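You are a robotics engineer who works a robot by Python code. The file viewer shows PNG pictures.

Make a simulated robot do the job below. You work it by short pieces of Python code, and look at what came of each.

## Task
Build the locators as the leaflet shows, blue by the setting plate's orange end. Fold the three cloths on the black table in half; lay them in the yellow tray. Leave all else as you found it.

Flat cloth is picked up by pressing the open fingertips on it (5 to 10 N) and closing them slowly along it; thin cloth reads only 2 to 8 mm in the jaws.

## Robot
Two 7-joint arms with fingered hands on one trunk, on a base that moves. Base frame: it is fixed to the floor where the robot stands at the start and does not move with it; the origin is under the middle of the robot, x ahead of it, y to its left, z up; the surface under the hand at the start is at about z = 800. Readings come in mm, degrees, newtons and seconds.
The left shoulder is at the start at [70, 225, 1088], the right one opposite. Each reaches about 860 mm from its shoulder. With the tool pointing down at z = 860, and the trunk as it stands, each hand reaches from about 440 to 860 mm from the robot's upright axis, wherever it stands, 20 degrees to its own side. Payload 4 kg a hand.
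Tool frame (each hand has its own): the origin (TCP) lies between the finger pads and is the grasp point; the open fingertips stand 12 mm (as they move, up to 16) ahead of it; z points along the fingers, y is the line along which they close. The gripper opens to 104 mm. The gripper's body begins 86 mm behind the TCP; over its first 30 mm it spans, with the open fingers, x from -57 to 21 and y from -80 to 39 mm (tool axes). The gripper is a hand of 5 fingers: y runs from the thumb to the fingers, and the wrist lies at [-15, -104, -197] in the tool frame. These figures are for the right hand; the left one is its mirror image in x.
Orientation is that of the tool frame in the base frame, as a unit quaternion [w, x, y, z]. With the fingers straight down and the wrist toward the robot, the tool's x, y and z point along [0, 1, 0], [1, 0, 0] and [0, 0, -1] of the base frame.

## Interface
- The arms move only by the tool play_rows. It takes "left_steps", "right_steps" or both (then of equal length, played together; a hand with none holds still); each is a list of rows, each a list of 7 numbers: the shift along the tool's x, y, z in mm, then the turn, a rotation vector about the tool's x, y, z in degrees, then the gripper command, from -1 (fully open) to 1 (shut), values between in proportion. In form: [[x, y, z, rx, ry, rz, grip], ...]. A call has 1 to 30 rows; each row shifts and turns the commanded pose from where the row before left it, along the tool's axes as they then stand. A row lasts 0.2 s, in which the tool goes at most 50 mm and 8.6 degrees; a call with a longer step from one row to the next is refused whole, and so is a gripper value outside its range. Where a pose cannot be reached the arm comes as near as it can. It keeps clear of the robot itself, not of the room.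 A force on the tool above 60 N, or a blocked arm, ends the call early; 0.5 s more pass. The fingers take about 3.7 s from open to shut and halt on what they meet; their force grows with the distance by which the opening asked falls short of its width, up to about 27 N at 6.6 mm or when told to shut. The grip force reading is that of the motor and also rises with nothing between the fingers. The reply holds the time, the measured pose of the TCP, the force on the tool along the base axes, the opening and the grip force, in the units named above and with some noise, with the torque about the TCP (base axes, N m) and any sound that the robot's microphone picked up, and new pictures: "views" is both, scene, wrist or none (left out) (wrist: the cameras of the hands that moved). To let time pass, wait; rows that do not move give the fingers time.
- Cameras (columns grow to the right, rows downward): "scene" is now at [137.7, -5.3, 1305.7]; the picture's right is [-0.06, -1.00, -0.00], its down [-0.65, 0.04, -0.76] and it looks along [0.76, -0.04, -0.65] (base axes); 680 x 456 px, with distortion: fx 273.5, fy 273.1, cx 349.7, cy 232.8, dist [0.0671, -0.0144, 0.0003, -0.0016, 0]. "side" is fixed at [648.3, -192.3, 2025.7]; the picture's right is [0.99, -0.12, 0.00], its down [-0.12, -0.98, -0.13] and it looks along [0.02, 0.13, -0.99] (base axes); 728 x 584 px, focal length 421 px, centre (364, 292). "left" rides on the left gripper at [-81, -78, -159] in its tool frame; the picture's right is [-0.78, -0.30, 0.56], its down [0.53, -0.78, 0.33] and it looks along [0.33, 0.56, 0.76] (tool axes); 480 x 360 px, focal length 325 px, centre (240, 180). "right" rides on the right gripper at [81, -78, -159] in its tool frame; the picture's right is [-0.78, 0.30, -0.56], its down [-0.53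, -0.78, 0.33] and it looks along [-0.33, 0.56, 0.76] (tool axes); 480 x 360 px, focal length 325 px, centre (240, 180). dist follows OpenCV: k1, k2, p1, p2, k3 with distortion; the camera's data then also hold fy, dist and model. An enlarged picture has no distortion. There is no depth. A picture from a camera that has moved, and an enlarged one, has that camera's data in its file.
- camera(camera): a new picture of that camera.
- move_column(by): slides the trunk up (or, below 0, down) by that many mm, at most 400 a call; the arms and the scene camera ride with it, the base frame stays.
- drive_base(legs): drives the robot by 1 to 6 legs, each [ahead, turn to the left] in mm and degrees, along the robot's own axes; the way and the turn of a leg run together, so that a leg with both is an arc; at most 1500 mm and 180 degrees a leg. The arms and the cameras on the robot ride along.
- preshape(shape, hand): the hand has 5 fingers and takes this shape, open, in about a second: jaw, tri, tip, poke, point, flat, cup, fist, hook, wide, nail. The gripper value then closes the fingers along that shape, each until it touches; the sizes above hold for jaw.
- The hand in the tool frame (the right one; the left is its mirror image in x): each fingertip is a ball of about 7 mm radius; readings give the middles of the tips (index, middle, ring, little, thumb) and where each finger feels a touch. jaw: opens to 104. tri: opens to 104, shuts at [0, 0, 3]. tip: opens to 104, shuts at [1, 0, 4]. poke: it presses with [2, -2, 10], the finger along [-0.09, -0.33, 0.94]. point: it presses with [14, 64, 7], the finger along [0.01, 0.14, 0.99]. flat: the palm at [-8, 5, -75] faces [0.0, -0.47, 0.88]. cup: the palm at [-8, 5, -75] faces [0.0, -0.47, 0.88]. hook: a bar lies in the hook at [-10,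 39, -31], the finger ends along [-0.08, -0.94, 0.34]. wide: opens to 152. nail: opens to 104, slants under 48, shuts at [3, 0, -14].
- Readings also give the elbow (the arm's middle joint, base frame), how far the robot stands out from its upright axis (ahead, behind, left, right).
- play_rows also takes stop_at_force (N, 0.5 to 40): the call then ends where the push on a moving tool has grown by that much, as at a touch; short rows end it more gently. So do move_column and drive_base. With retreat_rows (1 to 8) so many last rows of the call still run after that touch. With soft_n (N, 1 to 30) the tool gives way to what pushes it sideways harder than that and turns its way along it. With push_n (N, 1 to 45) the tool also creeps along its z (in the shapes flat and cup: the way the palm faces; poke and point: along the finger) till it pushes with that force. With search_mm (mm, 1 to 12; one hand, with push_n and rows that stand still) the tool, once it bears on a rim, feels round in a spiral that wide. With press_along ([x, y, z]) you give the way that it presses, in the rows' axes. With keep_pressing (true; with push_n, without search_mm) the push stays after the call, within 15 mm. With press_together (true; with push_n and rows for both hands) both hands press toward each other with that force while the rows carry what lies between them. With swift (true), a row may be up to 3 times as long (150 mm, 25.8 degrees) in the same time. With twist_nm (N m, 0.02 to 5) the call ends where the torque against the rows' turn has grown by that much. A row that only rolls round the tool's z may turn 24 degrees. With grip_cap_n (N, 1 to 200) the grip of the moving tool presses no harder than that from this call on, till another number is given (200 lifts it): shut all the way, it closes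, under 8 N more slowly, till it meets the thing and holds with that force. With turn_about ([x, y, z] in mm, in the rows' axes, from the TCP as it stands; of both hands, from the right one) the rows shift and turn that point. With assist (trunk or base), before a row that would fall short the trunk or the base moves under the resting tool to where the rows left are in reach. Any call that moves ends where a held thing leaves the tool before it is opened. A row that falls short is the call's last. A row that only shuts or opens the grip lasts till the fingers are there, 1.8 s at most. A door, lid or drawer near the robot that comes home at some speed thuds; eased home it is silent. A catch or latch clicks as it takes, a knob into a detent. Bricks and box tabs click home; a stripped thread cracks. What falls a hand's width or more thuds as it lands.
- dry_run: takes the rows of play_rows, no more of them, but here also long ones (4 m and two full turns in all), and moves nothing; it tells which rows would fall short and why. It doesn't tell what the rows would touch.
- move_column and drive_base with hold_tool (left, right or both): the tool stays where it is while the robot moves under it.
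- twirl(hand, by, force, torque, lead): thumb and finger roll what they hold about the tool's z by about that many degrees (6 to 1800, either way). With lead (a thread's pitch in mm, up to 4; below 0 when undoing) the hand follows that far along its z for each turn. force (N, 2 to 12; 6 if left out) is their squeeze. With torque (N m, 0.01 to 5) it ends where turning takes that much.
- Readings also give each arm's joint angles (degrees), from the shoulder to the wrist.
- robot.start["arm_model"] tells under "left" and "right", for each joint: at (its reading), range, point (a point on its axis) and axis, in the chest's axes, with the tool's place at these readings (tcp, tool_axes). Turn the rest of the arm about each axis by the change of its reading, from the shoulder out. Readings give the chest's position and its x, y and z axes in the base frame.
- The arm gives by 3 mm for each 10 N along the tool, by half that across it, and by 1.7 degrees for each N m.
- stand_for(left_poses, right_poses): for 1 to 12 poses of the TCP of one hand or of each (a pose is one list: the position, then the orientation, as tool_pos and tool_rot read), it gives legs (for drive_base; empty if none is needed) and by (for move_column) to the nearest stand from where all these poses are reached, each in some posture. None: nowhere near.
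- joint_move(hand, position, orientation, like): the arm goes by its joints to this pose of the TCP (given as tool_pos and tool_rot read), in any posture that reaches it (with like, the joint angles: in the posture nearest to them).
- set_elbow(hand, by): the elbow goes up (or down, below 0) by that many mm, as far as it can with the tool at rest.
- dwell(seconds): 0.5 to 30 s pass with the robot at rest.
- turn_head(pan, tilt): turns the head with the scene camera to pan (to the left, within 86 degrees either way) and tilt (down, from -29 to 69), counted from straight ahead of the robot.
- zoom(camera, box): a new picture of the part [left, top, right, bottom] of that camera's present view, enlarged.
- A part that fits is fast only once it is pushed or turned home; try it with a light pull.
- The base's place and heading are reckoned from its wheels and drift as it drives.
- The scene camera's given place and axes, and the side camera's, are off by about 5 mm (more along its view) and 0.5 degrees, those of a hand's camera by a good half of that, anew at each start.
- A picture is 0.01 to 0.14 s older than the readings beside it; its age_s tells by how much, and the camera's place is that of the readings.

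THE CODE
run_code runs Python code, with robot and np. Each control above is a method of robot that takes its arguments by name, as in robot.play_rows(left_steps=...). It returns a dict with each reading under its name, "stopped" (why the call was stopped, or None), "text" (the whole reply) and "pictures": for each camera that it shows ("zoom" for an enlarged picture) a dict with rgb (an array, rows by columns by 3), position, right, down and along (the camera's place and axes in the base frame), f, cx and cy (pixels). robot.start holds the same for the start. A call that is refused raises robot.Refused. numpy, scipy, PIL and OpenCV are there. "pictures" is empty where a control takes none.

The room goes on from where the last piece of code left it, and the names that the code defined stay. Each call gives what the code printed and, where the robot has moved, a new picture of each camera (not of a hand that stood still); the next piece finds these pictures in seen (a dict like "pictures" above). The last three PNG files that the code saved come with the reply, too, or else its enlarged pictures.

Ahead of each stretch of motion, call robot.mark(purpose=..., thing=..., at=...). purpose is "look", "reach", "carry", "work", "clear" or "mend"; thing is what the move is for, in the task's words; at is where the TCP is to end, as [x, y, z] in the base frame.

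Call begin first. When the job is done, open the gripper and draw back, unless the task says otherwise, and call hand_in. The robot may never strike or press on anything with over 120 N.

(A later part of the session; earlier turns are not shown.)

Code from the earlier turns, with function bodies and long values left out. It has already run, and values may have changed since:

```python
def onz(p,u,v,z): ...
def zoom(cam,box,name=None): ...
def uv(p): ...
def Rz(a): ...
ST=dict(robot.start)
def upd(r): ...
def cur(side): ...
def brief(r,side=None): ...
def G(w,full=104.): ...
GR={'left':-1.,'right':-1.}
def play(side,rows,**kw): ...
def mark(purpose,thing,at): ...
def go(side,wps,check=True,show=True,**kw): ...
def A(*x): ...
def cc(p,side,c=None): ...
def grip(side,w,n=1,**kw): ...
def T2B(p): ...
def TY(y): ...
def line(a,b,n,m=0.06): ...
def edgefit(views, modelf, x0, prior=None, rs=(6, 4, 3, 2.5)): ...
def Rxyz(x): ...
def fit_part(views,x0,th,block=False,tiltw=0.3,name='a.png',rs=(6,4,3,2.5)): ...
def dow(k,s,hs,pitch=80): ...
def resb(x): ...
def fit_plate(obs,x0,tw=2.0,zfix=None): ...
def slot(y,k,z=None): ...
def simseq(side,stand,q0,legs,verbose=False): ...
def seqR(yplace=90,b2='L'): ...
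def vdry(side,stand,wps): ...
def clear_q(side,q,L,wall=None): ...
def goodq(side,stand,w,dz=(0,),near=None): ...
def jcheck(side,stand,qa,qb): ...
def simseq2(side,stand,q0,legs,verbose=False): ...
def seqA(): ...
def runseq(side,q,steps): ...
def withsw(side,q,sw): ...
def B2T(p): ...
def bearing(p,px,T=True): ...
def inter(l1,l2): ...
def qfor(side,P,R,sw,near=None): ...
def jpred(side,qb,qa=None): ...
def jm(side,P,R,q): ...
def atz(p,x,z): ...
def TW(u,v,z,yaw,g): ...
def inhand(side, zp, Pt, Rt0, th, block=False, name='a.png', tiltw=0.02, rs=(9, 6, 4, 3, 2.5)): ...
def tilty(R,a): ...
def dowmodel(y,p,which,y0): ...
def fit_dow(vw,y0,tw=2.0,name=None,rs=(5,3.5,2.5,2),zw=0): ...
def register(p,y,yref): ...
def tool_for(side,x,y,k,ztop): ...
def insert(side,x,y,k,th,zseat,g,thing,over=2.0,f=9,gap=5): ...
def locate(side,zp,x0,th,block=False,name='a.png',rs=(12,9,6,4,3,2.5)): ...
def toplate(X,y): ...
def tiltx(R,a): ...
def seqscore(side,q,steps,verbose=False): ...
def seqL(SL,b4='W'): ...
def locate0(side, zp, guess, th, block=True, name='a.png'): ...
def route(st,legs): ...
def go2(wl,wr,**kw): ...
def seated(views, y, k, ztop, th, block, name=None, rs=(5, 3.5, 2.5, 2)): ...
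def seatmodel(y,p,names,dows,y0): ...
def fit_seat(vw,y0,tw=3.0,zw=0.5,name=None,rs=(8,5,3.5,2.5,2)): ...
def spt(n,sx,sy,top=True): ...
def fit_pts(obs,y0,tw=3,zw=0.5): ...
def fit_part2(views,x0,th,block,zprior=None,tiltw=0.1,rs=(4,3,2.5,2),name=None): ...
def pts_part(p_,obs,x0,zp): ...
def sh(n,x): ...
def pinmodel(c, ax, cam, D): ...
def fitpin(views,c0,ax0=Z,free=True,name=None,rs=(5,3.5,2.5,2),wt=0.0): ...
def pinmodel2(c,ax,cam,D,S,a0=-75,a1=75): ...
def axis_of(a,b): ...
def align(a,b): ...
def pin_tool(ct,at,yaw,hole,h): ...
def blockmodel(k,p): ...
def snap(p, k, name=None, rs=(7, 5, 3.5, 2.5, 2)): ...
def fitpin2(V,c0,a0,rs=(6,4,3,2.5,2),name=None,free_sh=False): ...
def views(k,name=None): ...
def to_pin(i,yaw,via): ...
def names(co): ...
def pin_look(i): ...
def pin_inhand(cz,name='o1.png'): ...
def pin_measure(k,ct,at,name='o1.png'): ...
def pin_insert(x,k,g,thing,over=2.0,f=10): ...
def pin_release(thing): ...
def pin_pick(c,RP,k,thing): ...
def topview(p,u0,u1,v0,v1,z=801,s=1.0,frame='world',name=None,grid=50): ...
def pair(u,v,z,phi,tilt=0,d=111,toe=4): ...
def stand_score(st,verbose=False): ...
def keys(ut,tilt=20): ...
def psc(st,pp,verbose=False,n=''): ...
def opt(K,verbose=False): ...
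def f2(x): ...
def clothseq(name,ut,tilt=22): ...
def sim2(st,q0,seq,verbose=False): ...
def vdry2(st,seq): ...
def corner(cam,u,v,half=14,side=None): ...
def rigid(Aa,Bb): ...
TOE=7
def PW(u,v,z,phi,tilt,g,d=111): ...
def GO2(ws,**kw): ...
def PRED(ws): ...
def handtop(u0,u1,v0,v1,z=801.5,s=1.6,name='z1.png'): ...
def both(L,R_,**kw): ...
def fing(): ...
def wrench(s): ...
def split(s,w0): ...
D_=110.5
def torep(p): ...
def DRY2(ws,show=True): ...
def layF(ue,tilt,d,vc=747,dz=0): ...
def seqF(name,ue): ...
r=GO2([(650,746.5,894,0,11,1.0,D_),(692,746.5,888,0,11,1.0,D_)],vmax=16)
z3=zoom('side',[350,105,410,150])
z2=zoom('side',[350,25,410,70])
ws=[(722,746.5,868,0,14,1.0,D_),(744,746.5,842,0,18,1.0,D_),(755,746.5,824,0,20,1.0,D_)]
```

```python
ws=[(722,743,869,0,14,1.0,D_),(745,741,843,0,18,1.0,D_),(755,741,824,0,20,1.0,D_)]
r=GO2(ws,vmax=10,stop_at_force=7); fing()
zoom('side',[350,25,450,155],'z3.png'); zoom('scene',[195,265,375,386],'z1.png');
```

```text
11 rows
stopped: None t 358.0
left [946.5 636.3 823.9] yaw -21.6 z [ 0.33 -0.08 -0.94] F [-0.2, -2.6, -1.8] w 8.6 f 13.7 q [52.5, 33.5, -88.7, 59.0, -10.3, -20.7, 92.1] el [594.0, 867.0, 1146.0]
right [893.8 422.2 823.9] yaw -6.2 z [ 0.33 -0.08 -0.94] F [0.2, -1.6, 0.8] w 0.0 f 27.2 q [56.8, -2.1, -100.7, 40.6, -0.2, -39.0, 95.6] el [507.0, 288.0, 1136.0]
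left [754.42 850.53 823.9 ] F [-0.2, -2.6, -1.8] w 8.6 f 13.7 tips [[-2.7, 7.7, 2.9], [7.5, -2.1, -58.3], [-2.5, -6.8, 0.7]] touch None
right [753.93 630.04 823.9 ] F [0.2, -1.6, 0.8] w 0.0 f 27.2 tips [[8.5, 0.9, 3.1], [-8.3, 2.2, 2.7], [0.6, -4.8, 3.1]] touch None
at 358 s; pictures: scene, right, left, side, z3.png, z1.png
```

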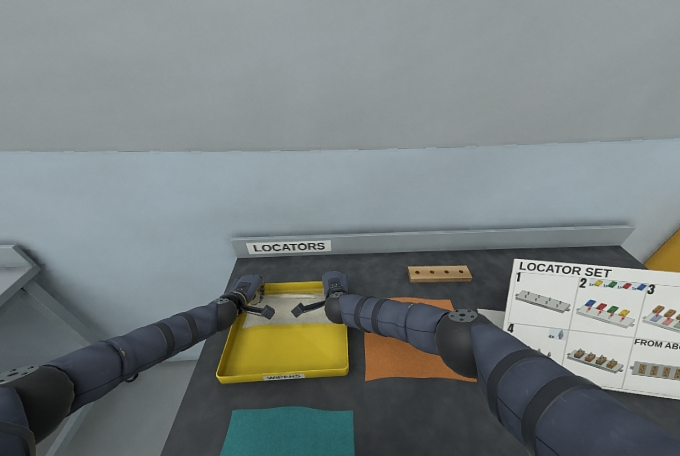

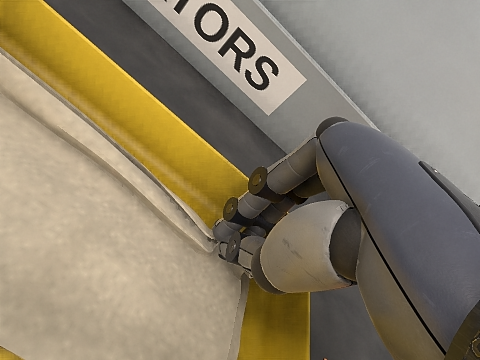

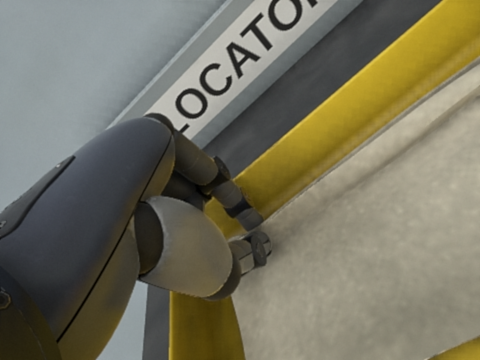

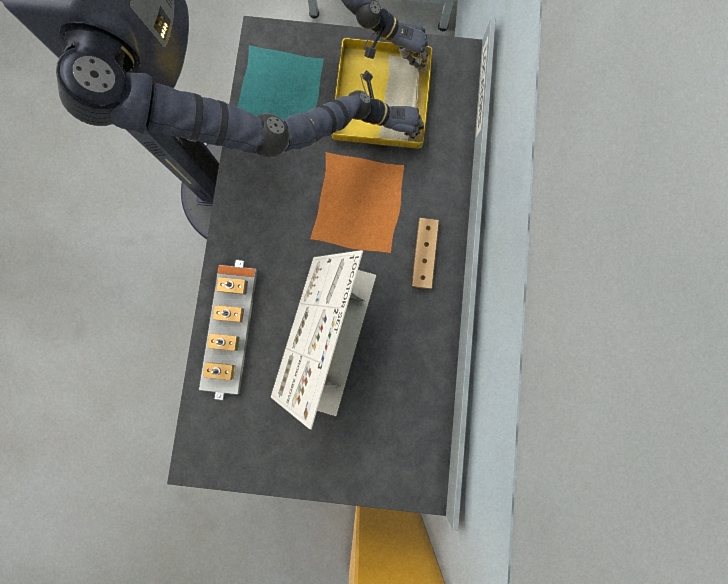

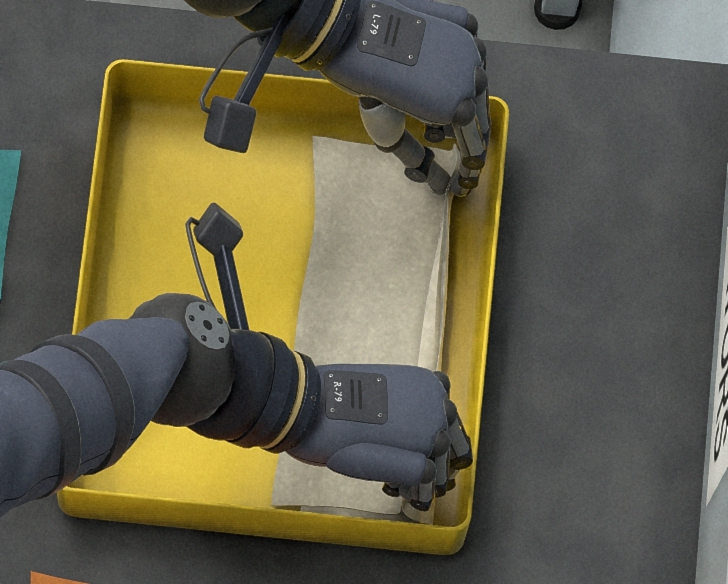

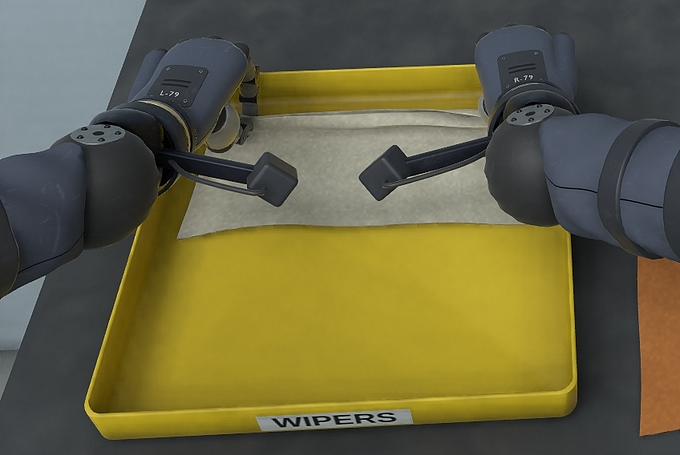

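```python
g=G(22); mark('clear','white cloth',PW(735,741,885,0,16,g,D_)[0][0])
r=both([[0,0,0,0,0,0,g]],[[0,0,0,0,0,0,g]]); print(r['stopped']); fing()
r=GO2([(752,741,850,0,19,g,D_),(730,738,890,0,15,G(30),D_+2)],vmax=16)
zoom('side',[350,25,450,155],'z3.png'); zoom('scene',[195,265,375,386],'z1.png');
```

```text
None
left [755.22 850.62 824.2 ] F [-0.1, -2.2, -2.2] w 24.2 f 0.1 tips [[-0.4, 18.5, 3.8], [9.1, -4.0, -46.8], [-0.8, -19.0, 2.6]] touch None
right [753.18 630.16 824.5 ] F [-2.0, -0.7, 0.6] w 22.7 f 0.0 tips [[8.8, 19.0, 4.5], [-9.3, 19.0, 4.2], [-0.4, -19.1, 4.1]] touch [None, [-9.3, 39.1, -2.8], None, None, None]
6 rows
stopped: None t 361.8
left [922.8 641.9 889.8] yaw -20.5 z [ 0.26 -0.06 -0.96] F [-1.5, -2.1, -2.3] w 31.0 f 0.2 q [65.8, 42.4, -100.8, 77.8, 11.4, -30.2, 82.8] el [609.0, 907.0, 1211.0]
right [870.7 422.8 889.9] yaw -6.6 z [ 0.26 -0.06 -0.96] F [0.0, -1.8, 0.3] w 29.0 f 0.1 q [63.2, 7.8, -97.1, 63.9, 12.3, -51.7, 85.1] el [513.0, 228.0, 1169.0]
at 362 s; pictures: scene, right, left, side, z3.png, z1.png
```

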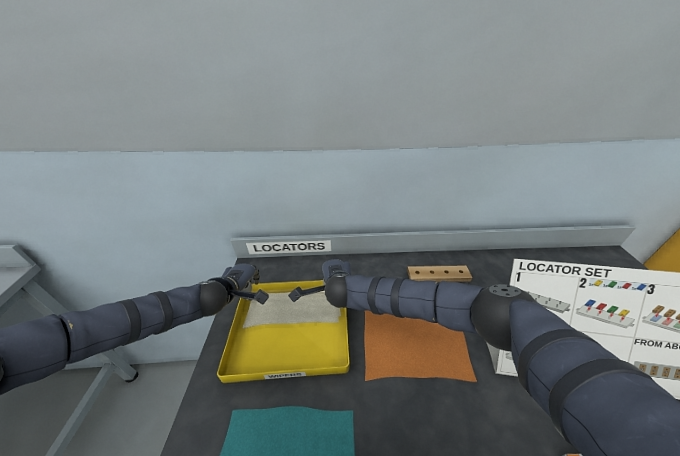

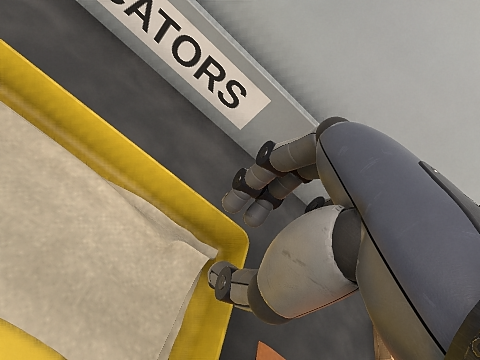

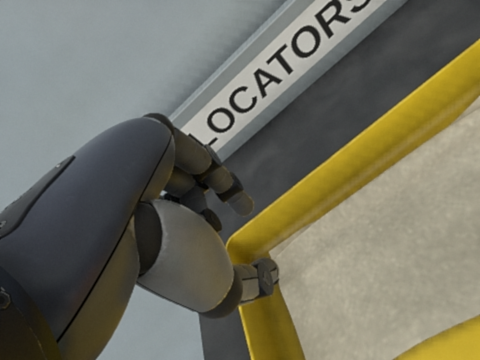

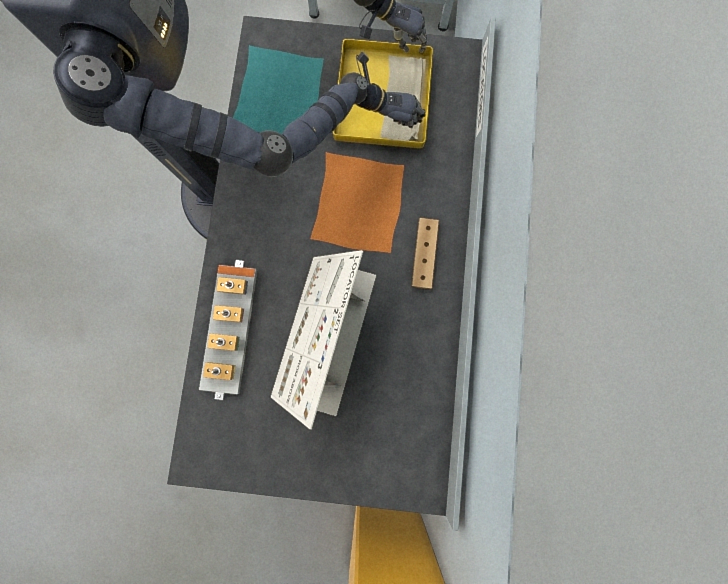

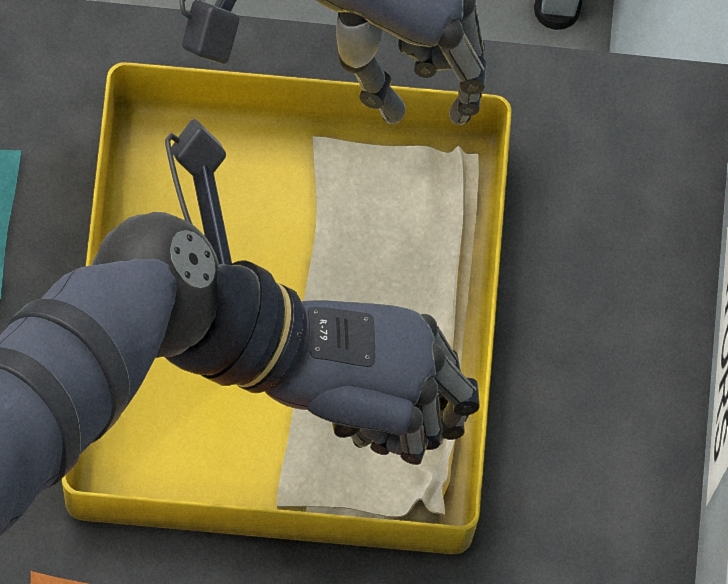

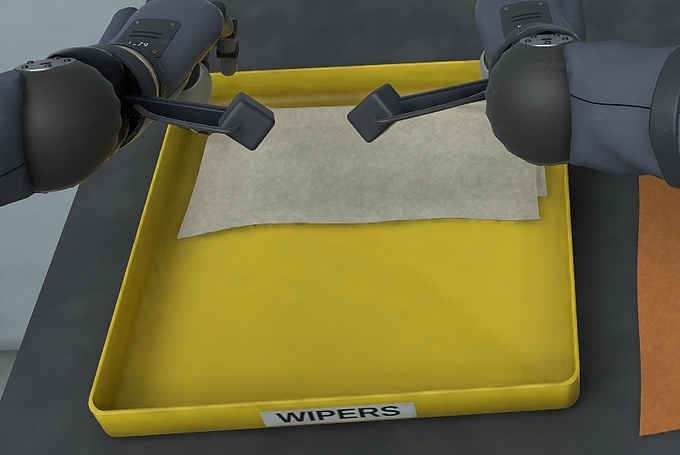

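```python
BIAS={'left':-0.7,'right':0.0}
def PW(u,v,z,phi,tilt,g,d=111):
    o=pair(u,v,z,phi,tilt,d,TOE); M=Rz(TY(0))
    return [(T2B(o[s][0]),tiltx(M@o[s][1],BIAS[s]),g) for s in ('left','right')]
for k_ in ('left_touch','right_touch'): ST.pop(k_,None)
u,v,f=611.5,395,-3.5; g=G(52); D_=108
ws=[(690,620,905,-1,9,G(52),112),(622,440,885,-3,2,g,D_),(u,v,848,f,0,g,D_)]
PRED(ws+[(u,v,812,f,0,g,D_)]); t=DRY2(ws+[(u,v,812,f,0,g,D_)])
if t.startswith('every'):
    mark('reach','orange cloth',PW(u,v,812,f,0,g,D_)[0][0])
    r=upd(robot.preshape(shape='tip',hand='right')); GR['right']=-1
    r=GO2(ws,vmax=36); fing(); handtop(540,800,200,590,s=1.8)
    zoom('side',[320,25,450,160],'z2.png')
```

```text
rows 11 hand clr 223 arm clr 303 jointmargin 21 err 0 elbowz 1144 q [  59.   -2. -104.   61.   24.  -53.   83.] el [ 600.  664. 1144.]
rows 11 hand clr 25 arm clr 74 jointmargin 35 err 0 elbowz 1173 q [  58.   55. -102.   87.   21.  -31.   77.] el [ 344.   29. 1206.]
every row is in reach
12 rows
stopped: None t 366.3
left [729.5 331.1 849.3] yaw -24.4 z [ 0.01 -0.01 -1.  ] F [2.3, -4.0, -0.5] w 50.4 f 0.0 q [62.6, 0.8, -103.2, 69.3, 27.1, -57.9, 83.5] el [616.0, 677.0, 1163.0]
right [667.5 123.8 848.7] yaw -9.9 z [-0.01  0.   -1.  ] F [0.9, -1.3, 1.0] w 51.0 f 0.0 q [64.0, 58.0, -104.9, 93.4, 26.3, -33.3, 73.5] el [338.0, 18.0, 1231.0]
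left [615.88 502.62 849.3 ] F [2.3, -4.0, -0.5] w 50.4 f 0.0 tips [[-0.1, 33.3, 3.9], [9.1, -4.0, -46.8], [1.2, -33.2, 3.2]] touch None
right [604.74 286.53 848.7 ] F [0.9, -1.3, 1.0] w 51.0 f 0.0 tips [[-0.1, 32.7, 4.2], [-9.0, -3.8, -47.0], [-0.3, -33.8, 3.8]] touch None
at 366 s; pictures: scene, right, left, side, z1.png, z2.png
```

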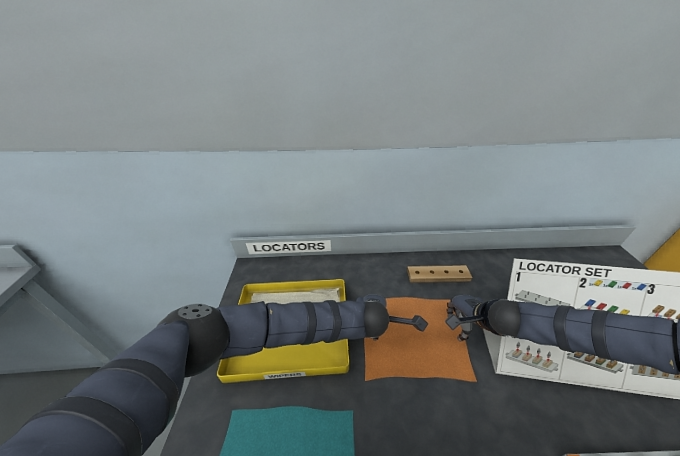

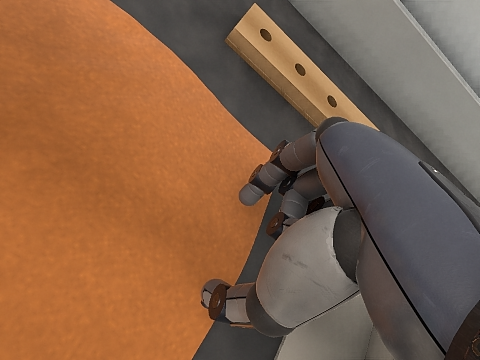

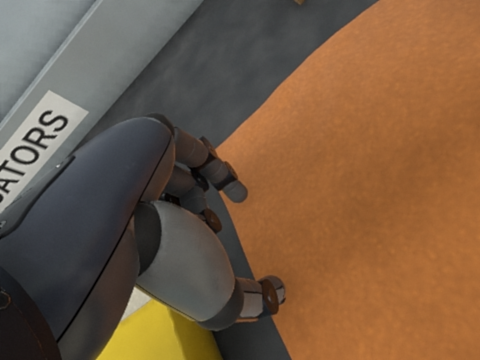

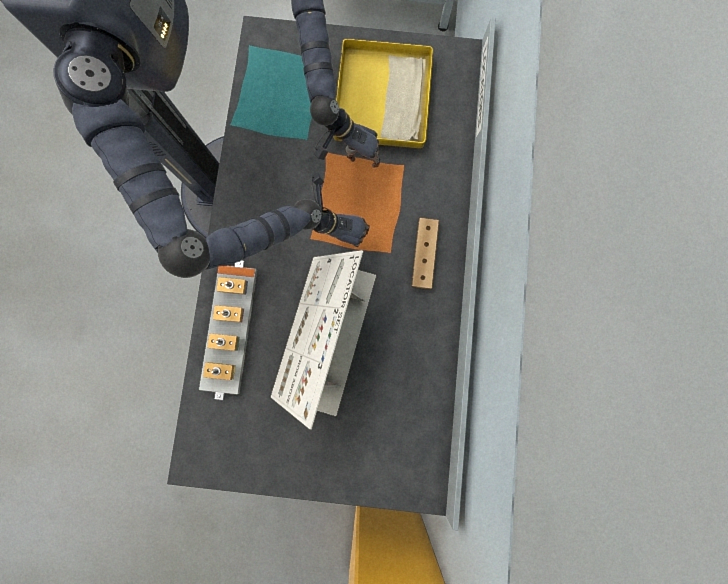

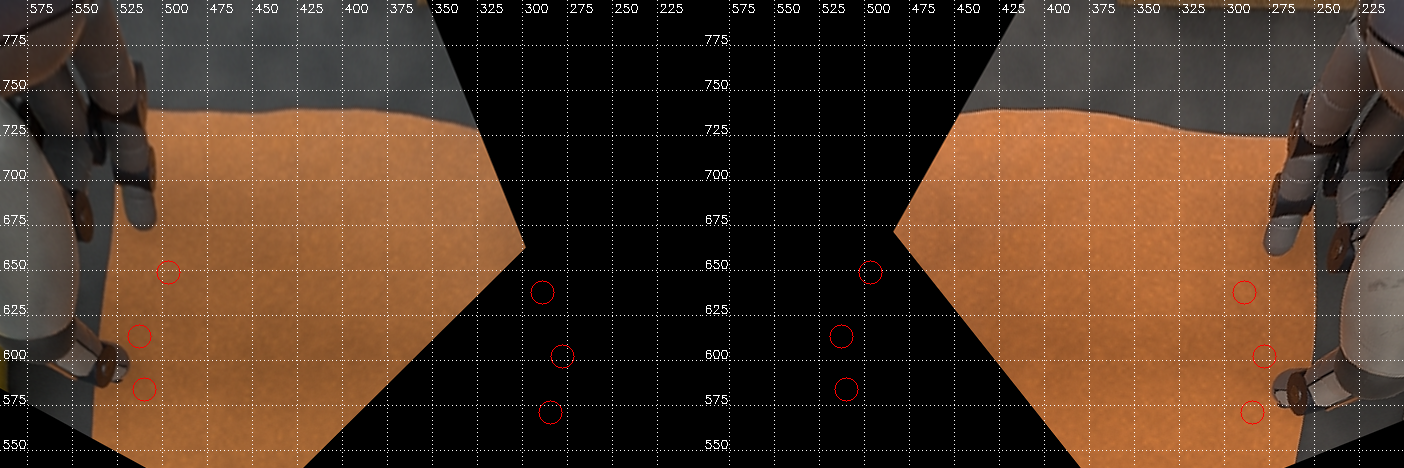

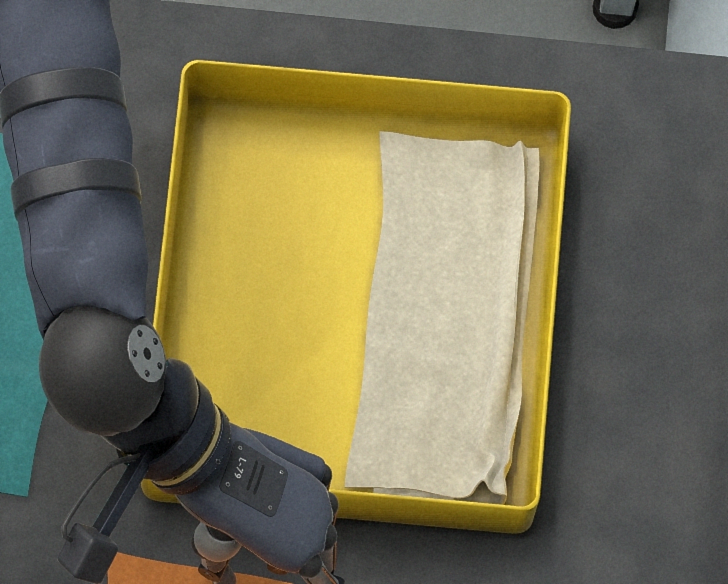

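```python
u=609
r=GO2([(u,v,817,f,0,g,D_)],vmax=14); w0={s:wrench(s) for s in ('left','right')}
rows=[[0,0,0,0,0,0,g]]*3
r=both(rows,rows,push_n=6.5); print(r['stopped']); fing()
for s in ('left','right'): split(s,w0[s])
```

```text
4 rows
stopped: None t 367.6
left [729.4 331.6 817.5] yaw -24.4 z [ 0.01 -0.01 -1.  ] F [0.2, -3.1, -1.3] w 50.4 f 0.1 q [59.2, -1.0, -103.7, 63.4, 24.7, -54.1, 83.4] el [603.0, 669.0, 1146.0]
right [665.8 125.1 817.6] yaw -10.6 z [ 0. -0. -1.] F [1.3, -0.8, 0.6] w 51.0 f 0.0 q [58.5, 55.5, -102.6, 89.1, 20.5, -31.7, 77.7] el [341.0, 26.0, 1210.0]
None
left [616.02 502.86 811.8 ] F [0.8, -3.4, 6.5] w 51.7 f 0.0 tips [[-0.1, 33.3, 3.9], [9.1, -4.0, -46.8], [1.2, -33.2, 3.2]] touch [None, None, None, None, [-2.8, -37.0, 11.6]]
right [603.02 288.07 812.  ] F [2.1, -2.2, 4.7] w 51.5 f 0.1 tips [[-0.1, 32.7, 4.2], [-9.0, -3.8, -47.0], [0.2, -32.8, 2.7]] touch None
left dF [ 0.6 -0.3  7.8] load at tool x,y [ 13. -47.]
right dF [ 0.8 -1.4  4.1] load at tool x,y [ 16. -77.]
at 369 s; pictures: scene, right, left, side
```

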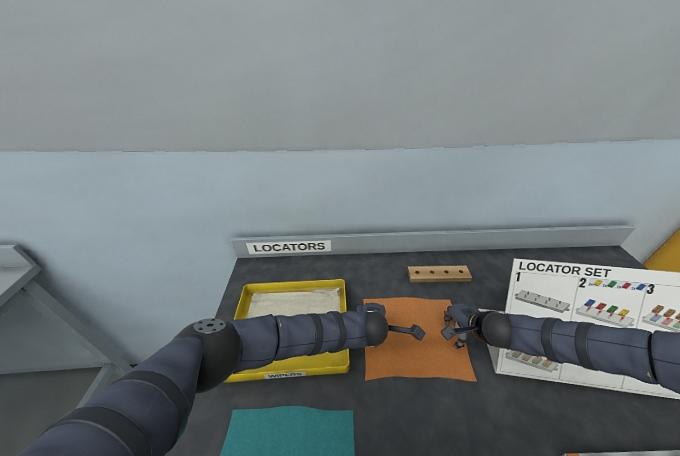

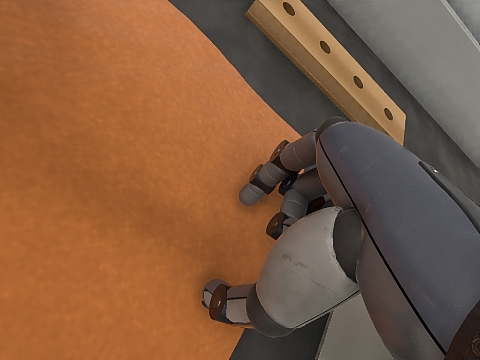

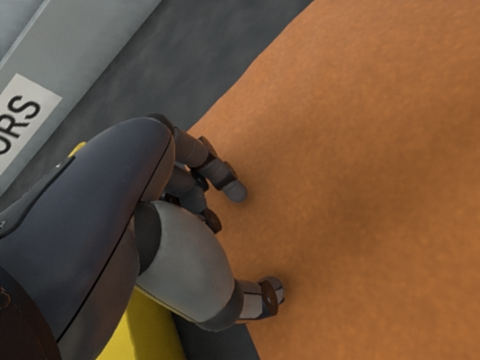

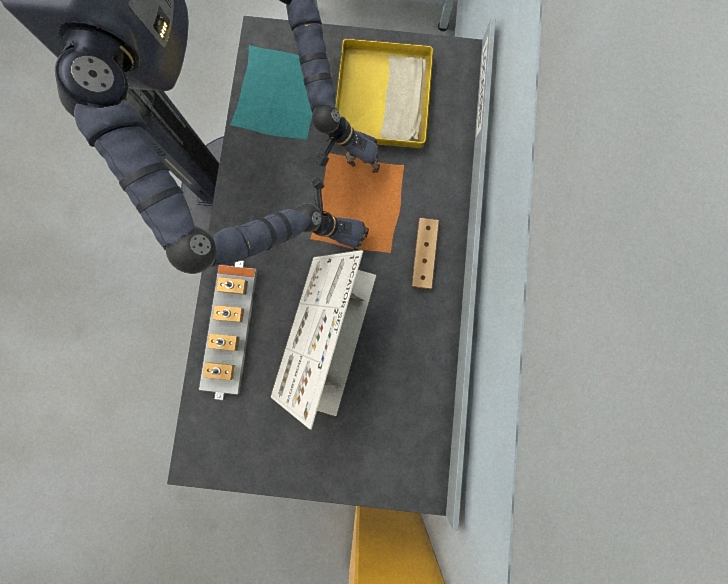

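```python
for k_ in ('left_touch','right_touch'): ST.pop(k_,None)
mark('work','orange cloth',cur('left')[0])
L=[[0,0,0,0.55,0,0,g]]+[[0,0,0,0,0,0,g]]*2; R_=[[0,0,0,0.6,0,0,g]]+[[0,0,0,0,0,0,g]]*2
r=both(L,R_,push_n=7); fing()
for s in ('left','right'): split(s,w0[s])
for k_ in ('left_touch','right_touch'): ST.pop(k_,None)
rows=[[0,0,0,0,0,0,1.0]]*3
r=both(rows,rows,push_n=6.5,grip_cap_n=14); print(r['stopped']); fing()
zoom('left',[190,170,330,290],'z3.png'); zoom('right',[150,170,290,290],'z2.png')
zs1=zoom('side',[295,140,425,265]); topview(zs1,450,770,220,570,s=2,name='z1.png',grid=25);
```

```text
left [616.39 503.05 812.  ] F [3.4, -3.4, 5.8] w 51.7 f 0.1 tips [[-0.1, 33.3, 3.9], [9.1, -4.0, -46.8], [1.6, -34.2, 3.9]] touch [None, None, None, None, [-2.9, -37.1, 12.3]]
right [604.21 288.26 812.1 ] F [2.2, -2.4, 7.3] w 51.7 f 0.1 tips [[-0.3, 32.3, 3.8], [-9.0, -3.8, -47.0], [0.3, -33.9, 2.3]] touch [[3.1, 34.4, 11.8], None, None, None, None]
left dF [ 3.2 -0.3  7.1] load at tool x,y [  8. -67.]
right dF [ 0.9 -1.6  6.7] load at tool x,y [  8. -47.]
None
left [616.08 503.49 811.3 ] F [1.7, -3.1, 5.3] w 7.5 f 13.9 tips [[-3.6, 6.1, 3.5], [7.8, -2.4, -59.9], [-1.7, -8.1, 2.1]] touch None
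right [600.94 288.59 811.  ] F [-3.7, 1.2, 6.7] w 0.0 f 14.1 tips [[4.6, -9.7, -1.2], [-8.8, -3.8, -56.0], [-0.5, -18.1, 1.5]] touch None
at 373 s; pictures: scene, right, left, side, z3.png, z2.png, z1.png
```

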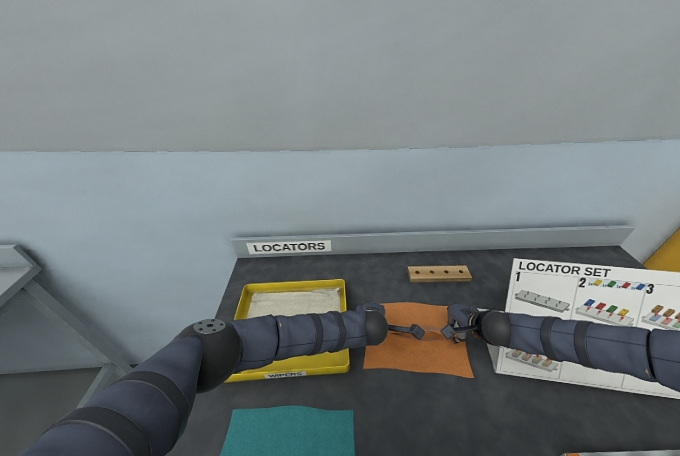

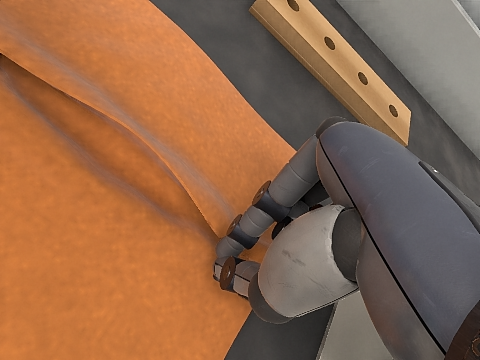

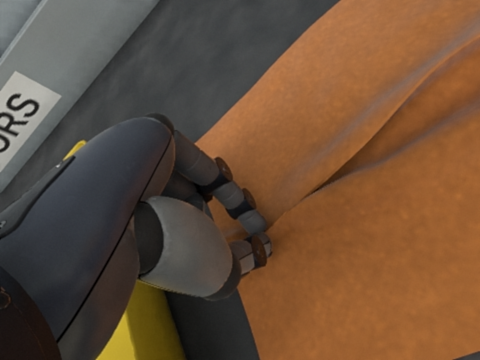

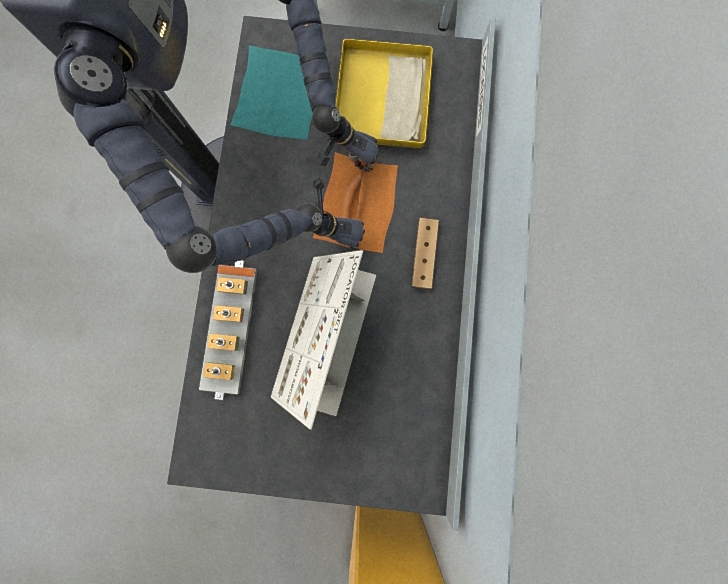

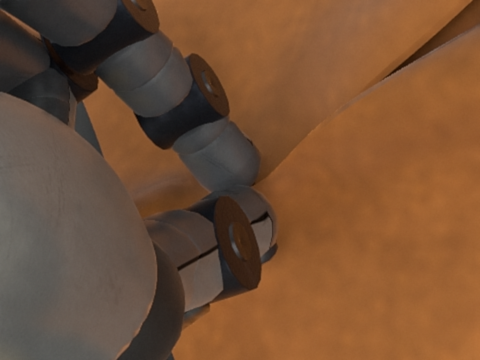

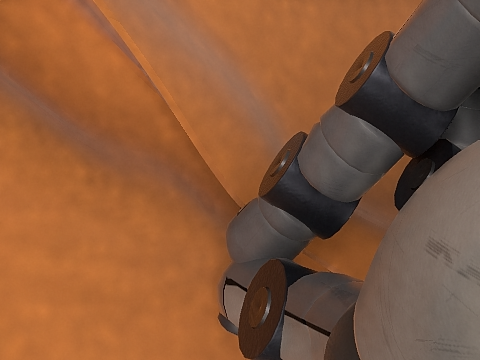

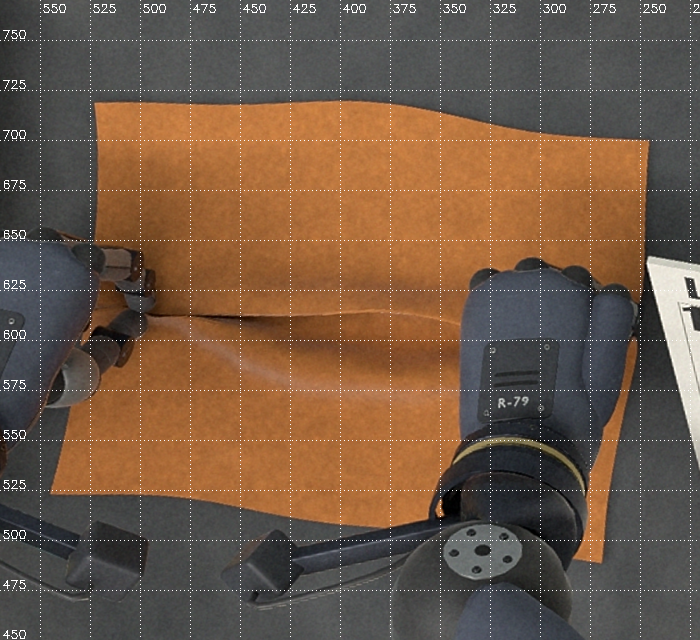

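```python
pl,Rl=cur('left'); pr,Rr=cur('right')
r=go2([(pl+A(0,0,34),Rl,1.0)],[(pr+A(0,0,34),Rr,1.0)],vmax=8); fing()
zoom('left',[190,170,330,290],'z3.png'); zoom('right',[150,170,290,290],'z2.png')
zs1=zoom('side',[295,140,425,265]); topview(zs1,450,770,220,570,s=2,name='z1.png',grid=25);
```

```text
6 rows
stopped: stopped in row 4 (right hand): the held thing left the tool; the commanded pose is now the measured one t 374.3
left [729.7 332.4 828.1] yaw -24.3 z [-0.  0. -1.] F [1.0, -2.0, -1.0] w 6.8 f 14.3 q [59.9, -0.5, -102.4, 65.0, 26.0, -56.1, 81.8] el [606.0, 671.0, 1150.0]
right [665.7 125.4 829. ] yaw -10.6 z [-0.01  0.   -1.  ] F [1.8, -1.5, 0.2] w 0.0 f 14.7 q [60.3, 56.4, -102.8, 90.7, 24.1, -32.8, 74.9] el [340.0, 23.0, 1217.0]
left [615.76 503.93 828.1 ] F [1.0, -2.0, -1.0] w 6.8 f 14.3 tips [[-3.7, 5.9, 2.6], [7.8, -2.4, -59.9], [-0.9, -7.0, 1.2]] touch None
right [602.61 287.66 829.  ] F [1.8, -1.5, 0.2] w 0.0 f 14.7 tips [[4.7, -8.1, -0.5], [-8.3, -2.2, -58.9], [-1.8, -15.3, 1.7]] touch None
at 374 s; pictures: scene, right, left, side, z3.png, z2.png, z1.png
```

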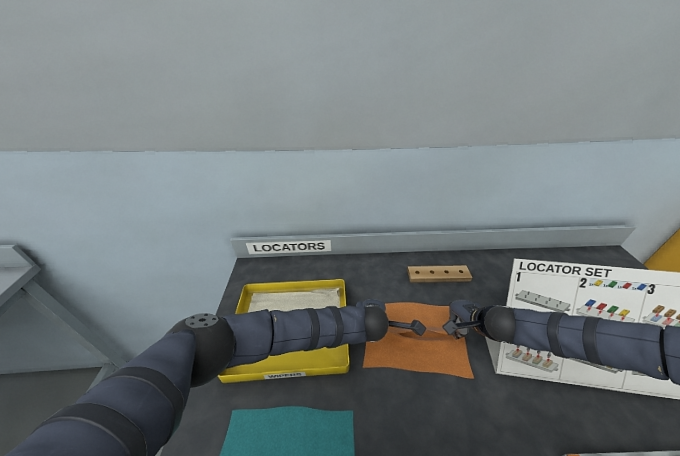

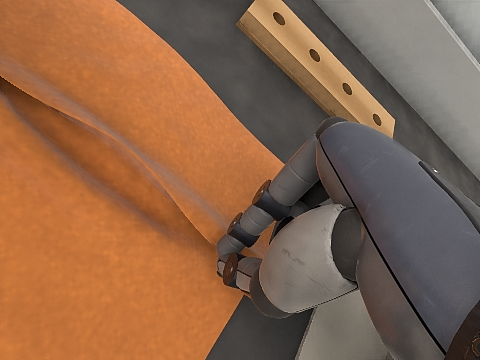

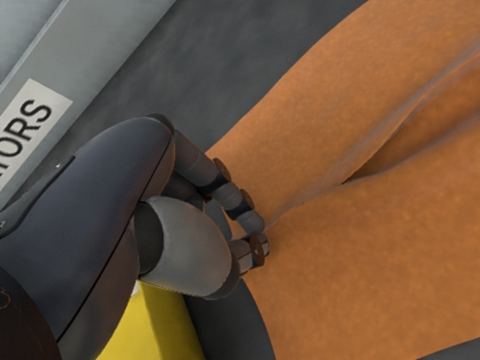

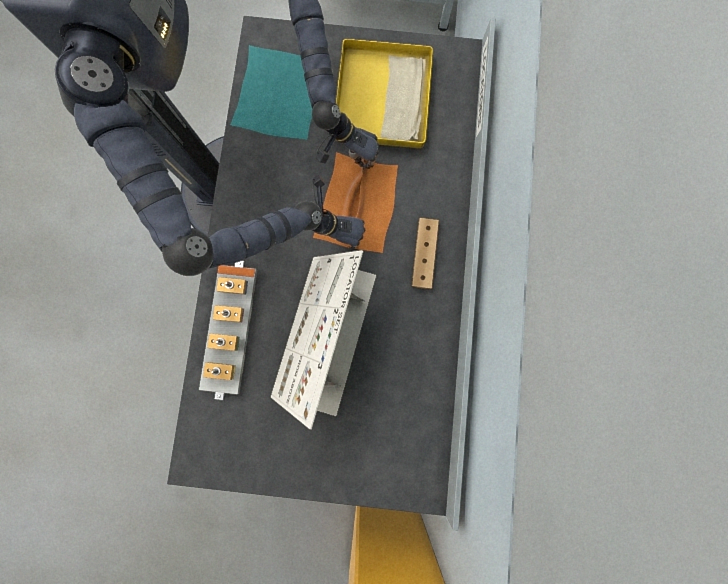

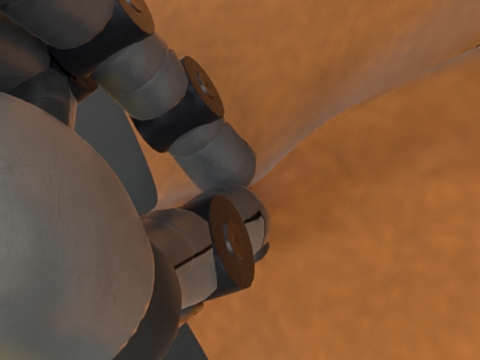

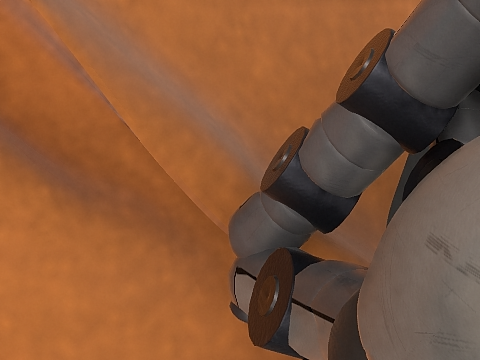

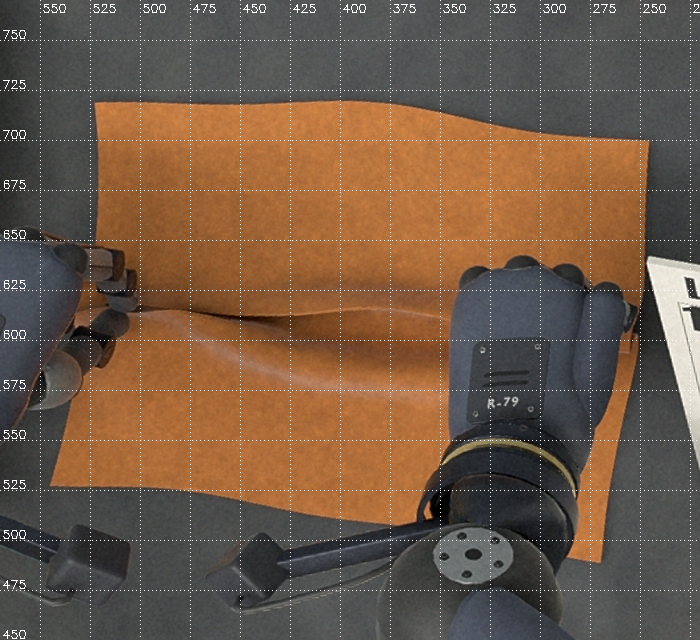

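```python
BIAS={'left':-0.15,'right':0.7}
def clr():
    for k_ in ('left_touch','right_touch'): ST.pop(k_,None)
Rr=PW(0,0,0,-3.5,0,0)[1][1]; g=G(42); P=T2B([604,288,817]); clr()
mark('mend','orange cloth',P-A(0,0,5))
r=grip('right',42,2)
r=go('right',[(P,Rr,g)],n=2); w0=wrench('right')
r=play('right',[[0,0,0,0,0,0,g]]*3,push_n=5.5,grip_cap_n=200); split('right',w0); print(ST.get('right_touch')); clr()
r=play('right',[[0,0,0,0,0,0,G(92)]]*2,push_n=5.5); print(r['stopped']); fing()
zoom('right',[100,130,340,330],'z2.png')
zs1=zoom('side',[295,140,425,265]); topview(zs1,450,770,220,570,s=2,name='z1.png',grid=25);
```

```text
2 rows
stopped: None t 376.7
right [667.4 125.6 817. ] yaw -10.4 z [-0.01  0.   -1.  ] F [1.7, -1.9, 0.7] w 39.8 f 0.0 q [58.8, 55.1, -102.4, 88.4, 23.0, -31.7, 75.6] el [343.0, 27.0, 1209.0]
right dF [-0.7  0.6  1. ] load at tool x,y [15. 28.]
None
None
left [615.28 504.22 828.1 ] F [1.8, -2.0, -1.1] w 6.8 f 13.4 tips [[-3.7, 5.9, 2.6], [7.8, -2.4, -59.9], [-0.9, -7.0, 1.2]] touch None
right [605.41 288.86 812.8 ] F [1.3, -1.6, 8.1] w 88.9 f 3.6 tips [[0.8, 43.6, 5.4], [-9.7, -4.2, -51.3], [0.0, -38.2, 5.4]] touch [[0.1, 42.7, 13.2], None, None, None, None]
at 379 s; pictures: scene, right, side, z2.png, z1.png
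```

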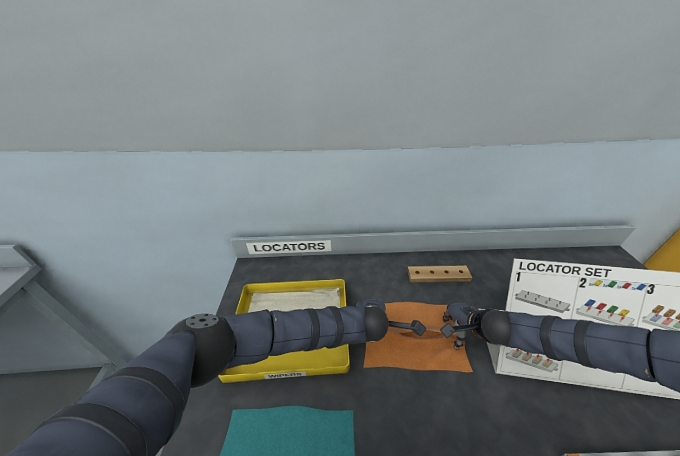

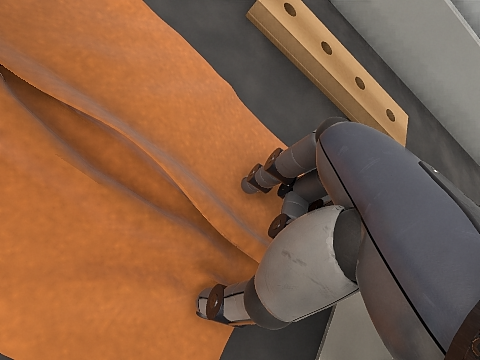

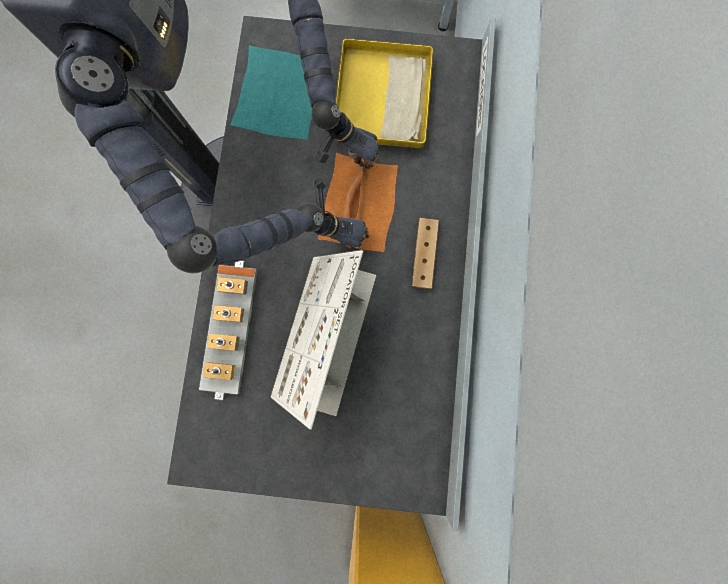

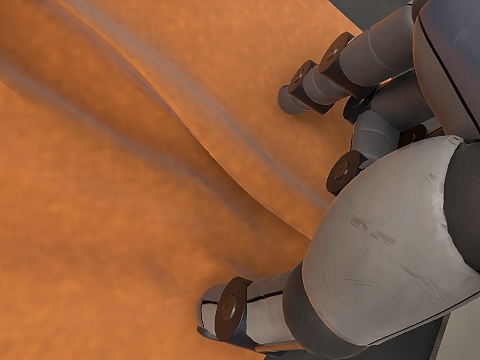

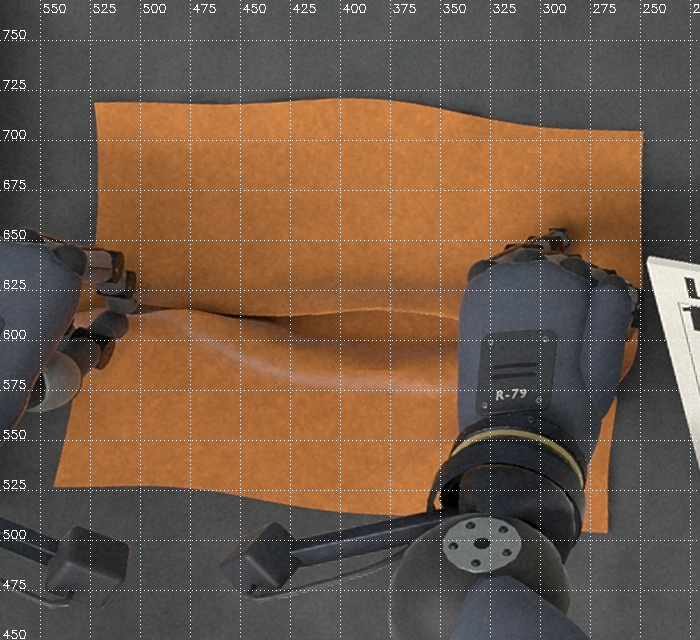

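```python
clr(); p,R=cur('right')
r=go('right',[(p+A(0,0,22),R,G(88))],n=2)
Rt=PW(0,0,0,-3.5,6,0)[1][1]; g=G(34)
r=go('right',[(T2B([678,288,830]),Rt,g)],n=5); r=grip('right',34,1)
r=go('right',[(T2B([678,288,819]),Rt,g)],n=2); w0=wrench('right')
r=play('right',[[0,0,0,0,0,0,g]]*4,push_n=4.5); split('right',w0); fing(); clr()
zs1=zoom('side',[295,140,425,265]); topview(zs1,450,770,220,570,s=2,name='z1.png',grid=25);
```

```text
2 rows
stopped: None t 379.9
right [666.8 125.3 830.1] yaw -10.4 z [-0.01  0.   -1.  ] F [0.7, -0.6, -0.6] w 91.1 f 0.0 q [60.1, 56.4, -102.2, 90.5, 25.1, -32.7, 73.6] el [340.0, 23.0, 1216.0]
5 rows
stopped: None t 381.4
right [739.7 108.4 829.9] yaw -10.2 z [ 0.08 -0.03 -1.  ] F [1.2, -0.8, -0.3] w 37.4 f 4.0 q [61.0, 48.3, -100.9, 76.3, 24.1, -26.8, 73.2] el [378.0, 46.0, 1202.0]
2 rows
stopped: None t 382.8
right [739.6 107.6 819.3] yaw -10.2 z [ 0.09 -0.03 -0.99] F [1.0, -2.5, -0.4] w 31.5 f 0.1 q [58.9, 47.5, -99.5, 74.5, 21.5, -25.9, 74.6] el [378.0, 49.0, 1193.0]
right dF [-1.9  0.8  6.1] load at tool x,y [-31. -16.]
left [615.25 503.91 828.1 ] F [1.9, -3.2, -1.9] w 6.8 f 14.1 tips [[-3.7, 5.9, 2.6], [7.8, -2.4, -59.9], [-0.9, -7.0, 1.2]] touch None
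right [679.16 288.21 814.6 ] F [-0.9, -1.7, 5.7] w 32.8 f 0.1 tips [[-0.6, 23.7, 4.4], [-8.1, -4.1, -47.3], [-1.1, -24.2, 3.0]] touch [None, None, None, None, [3.3, -29.6, 11.9]]
at 384 s; pictures: scene, right, side, z1.png
```

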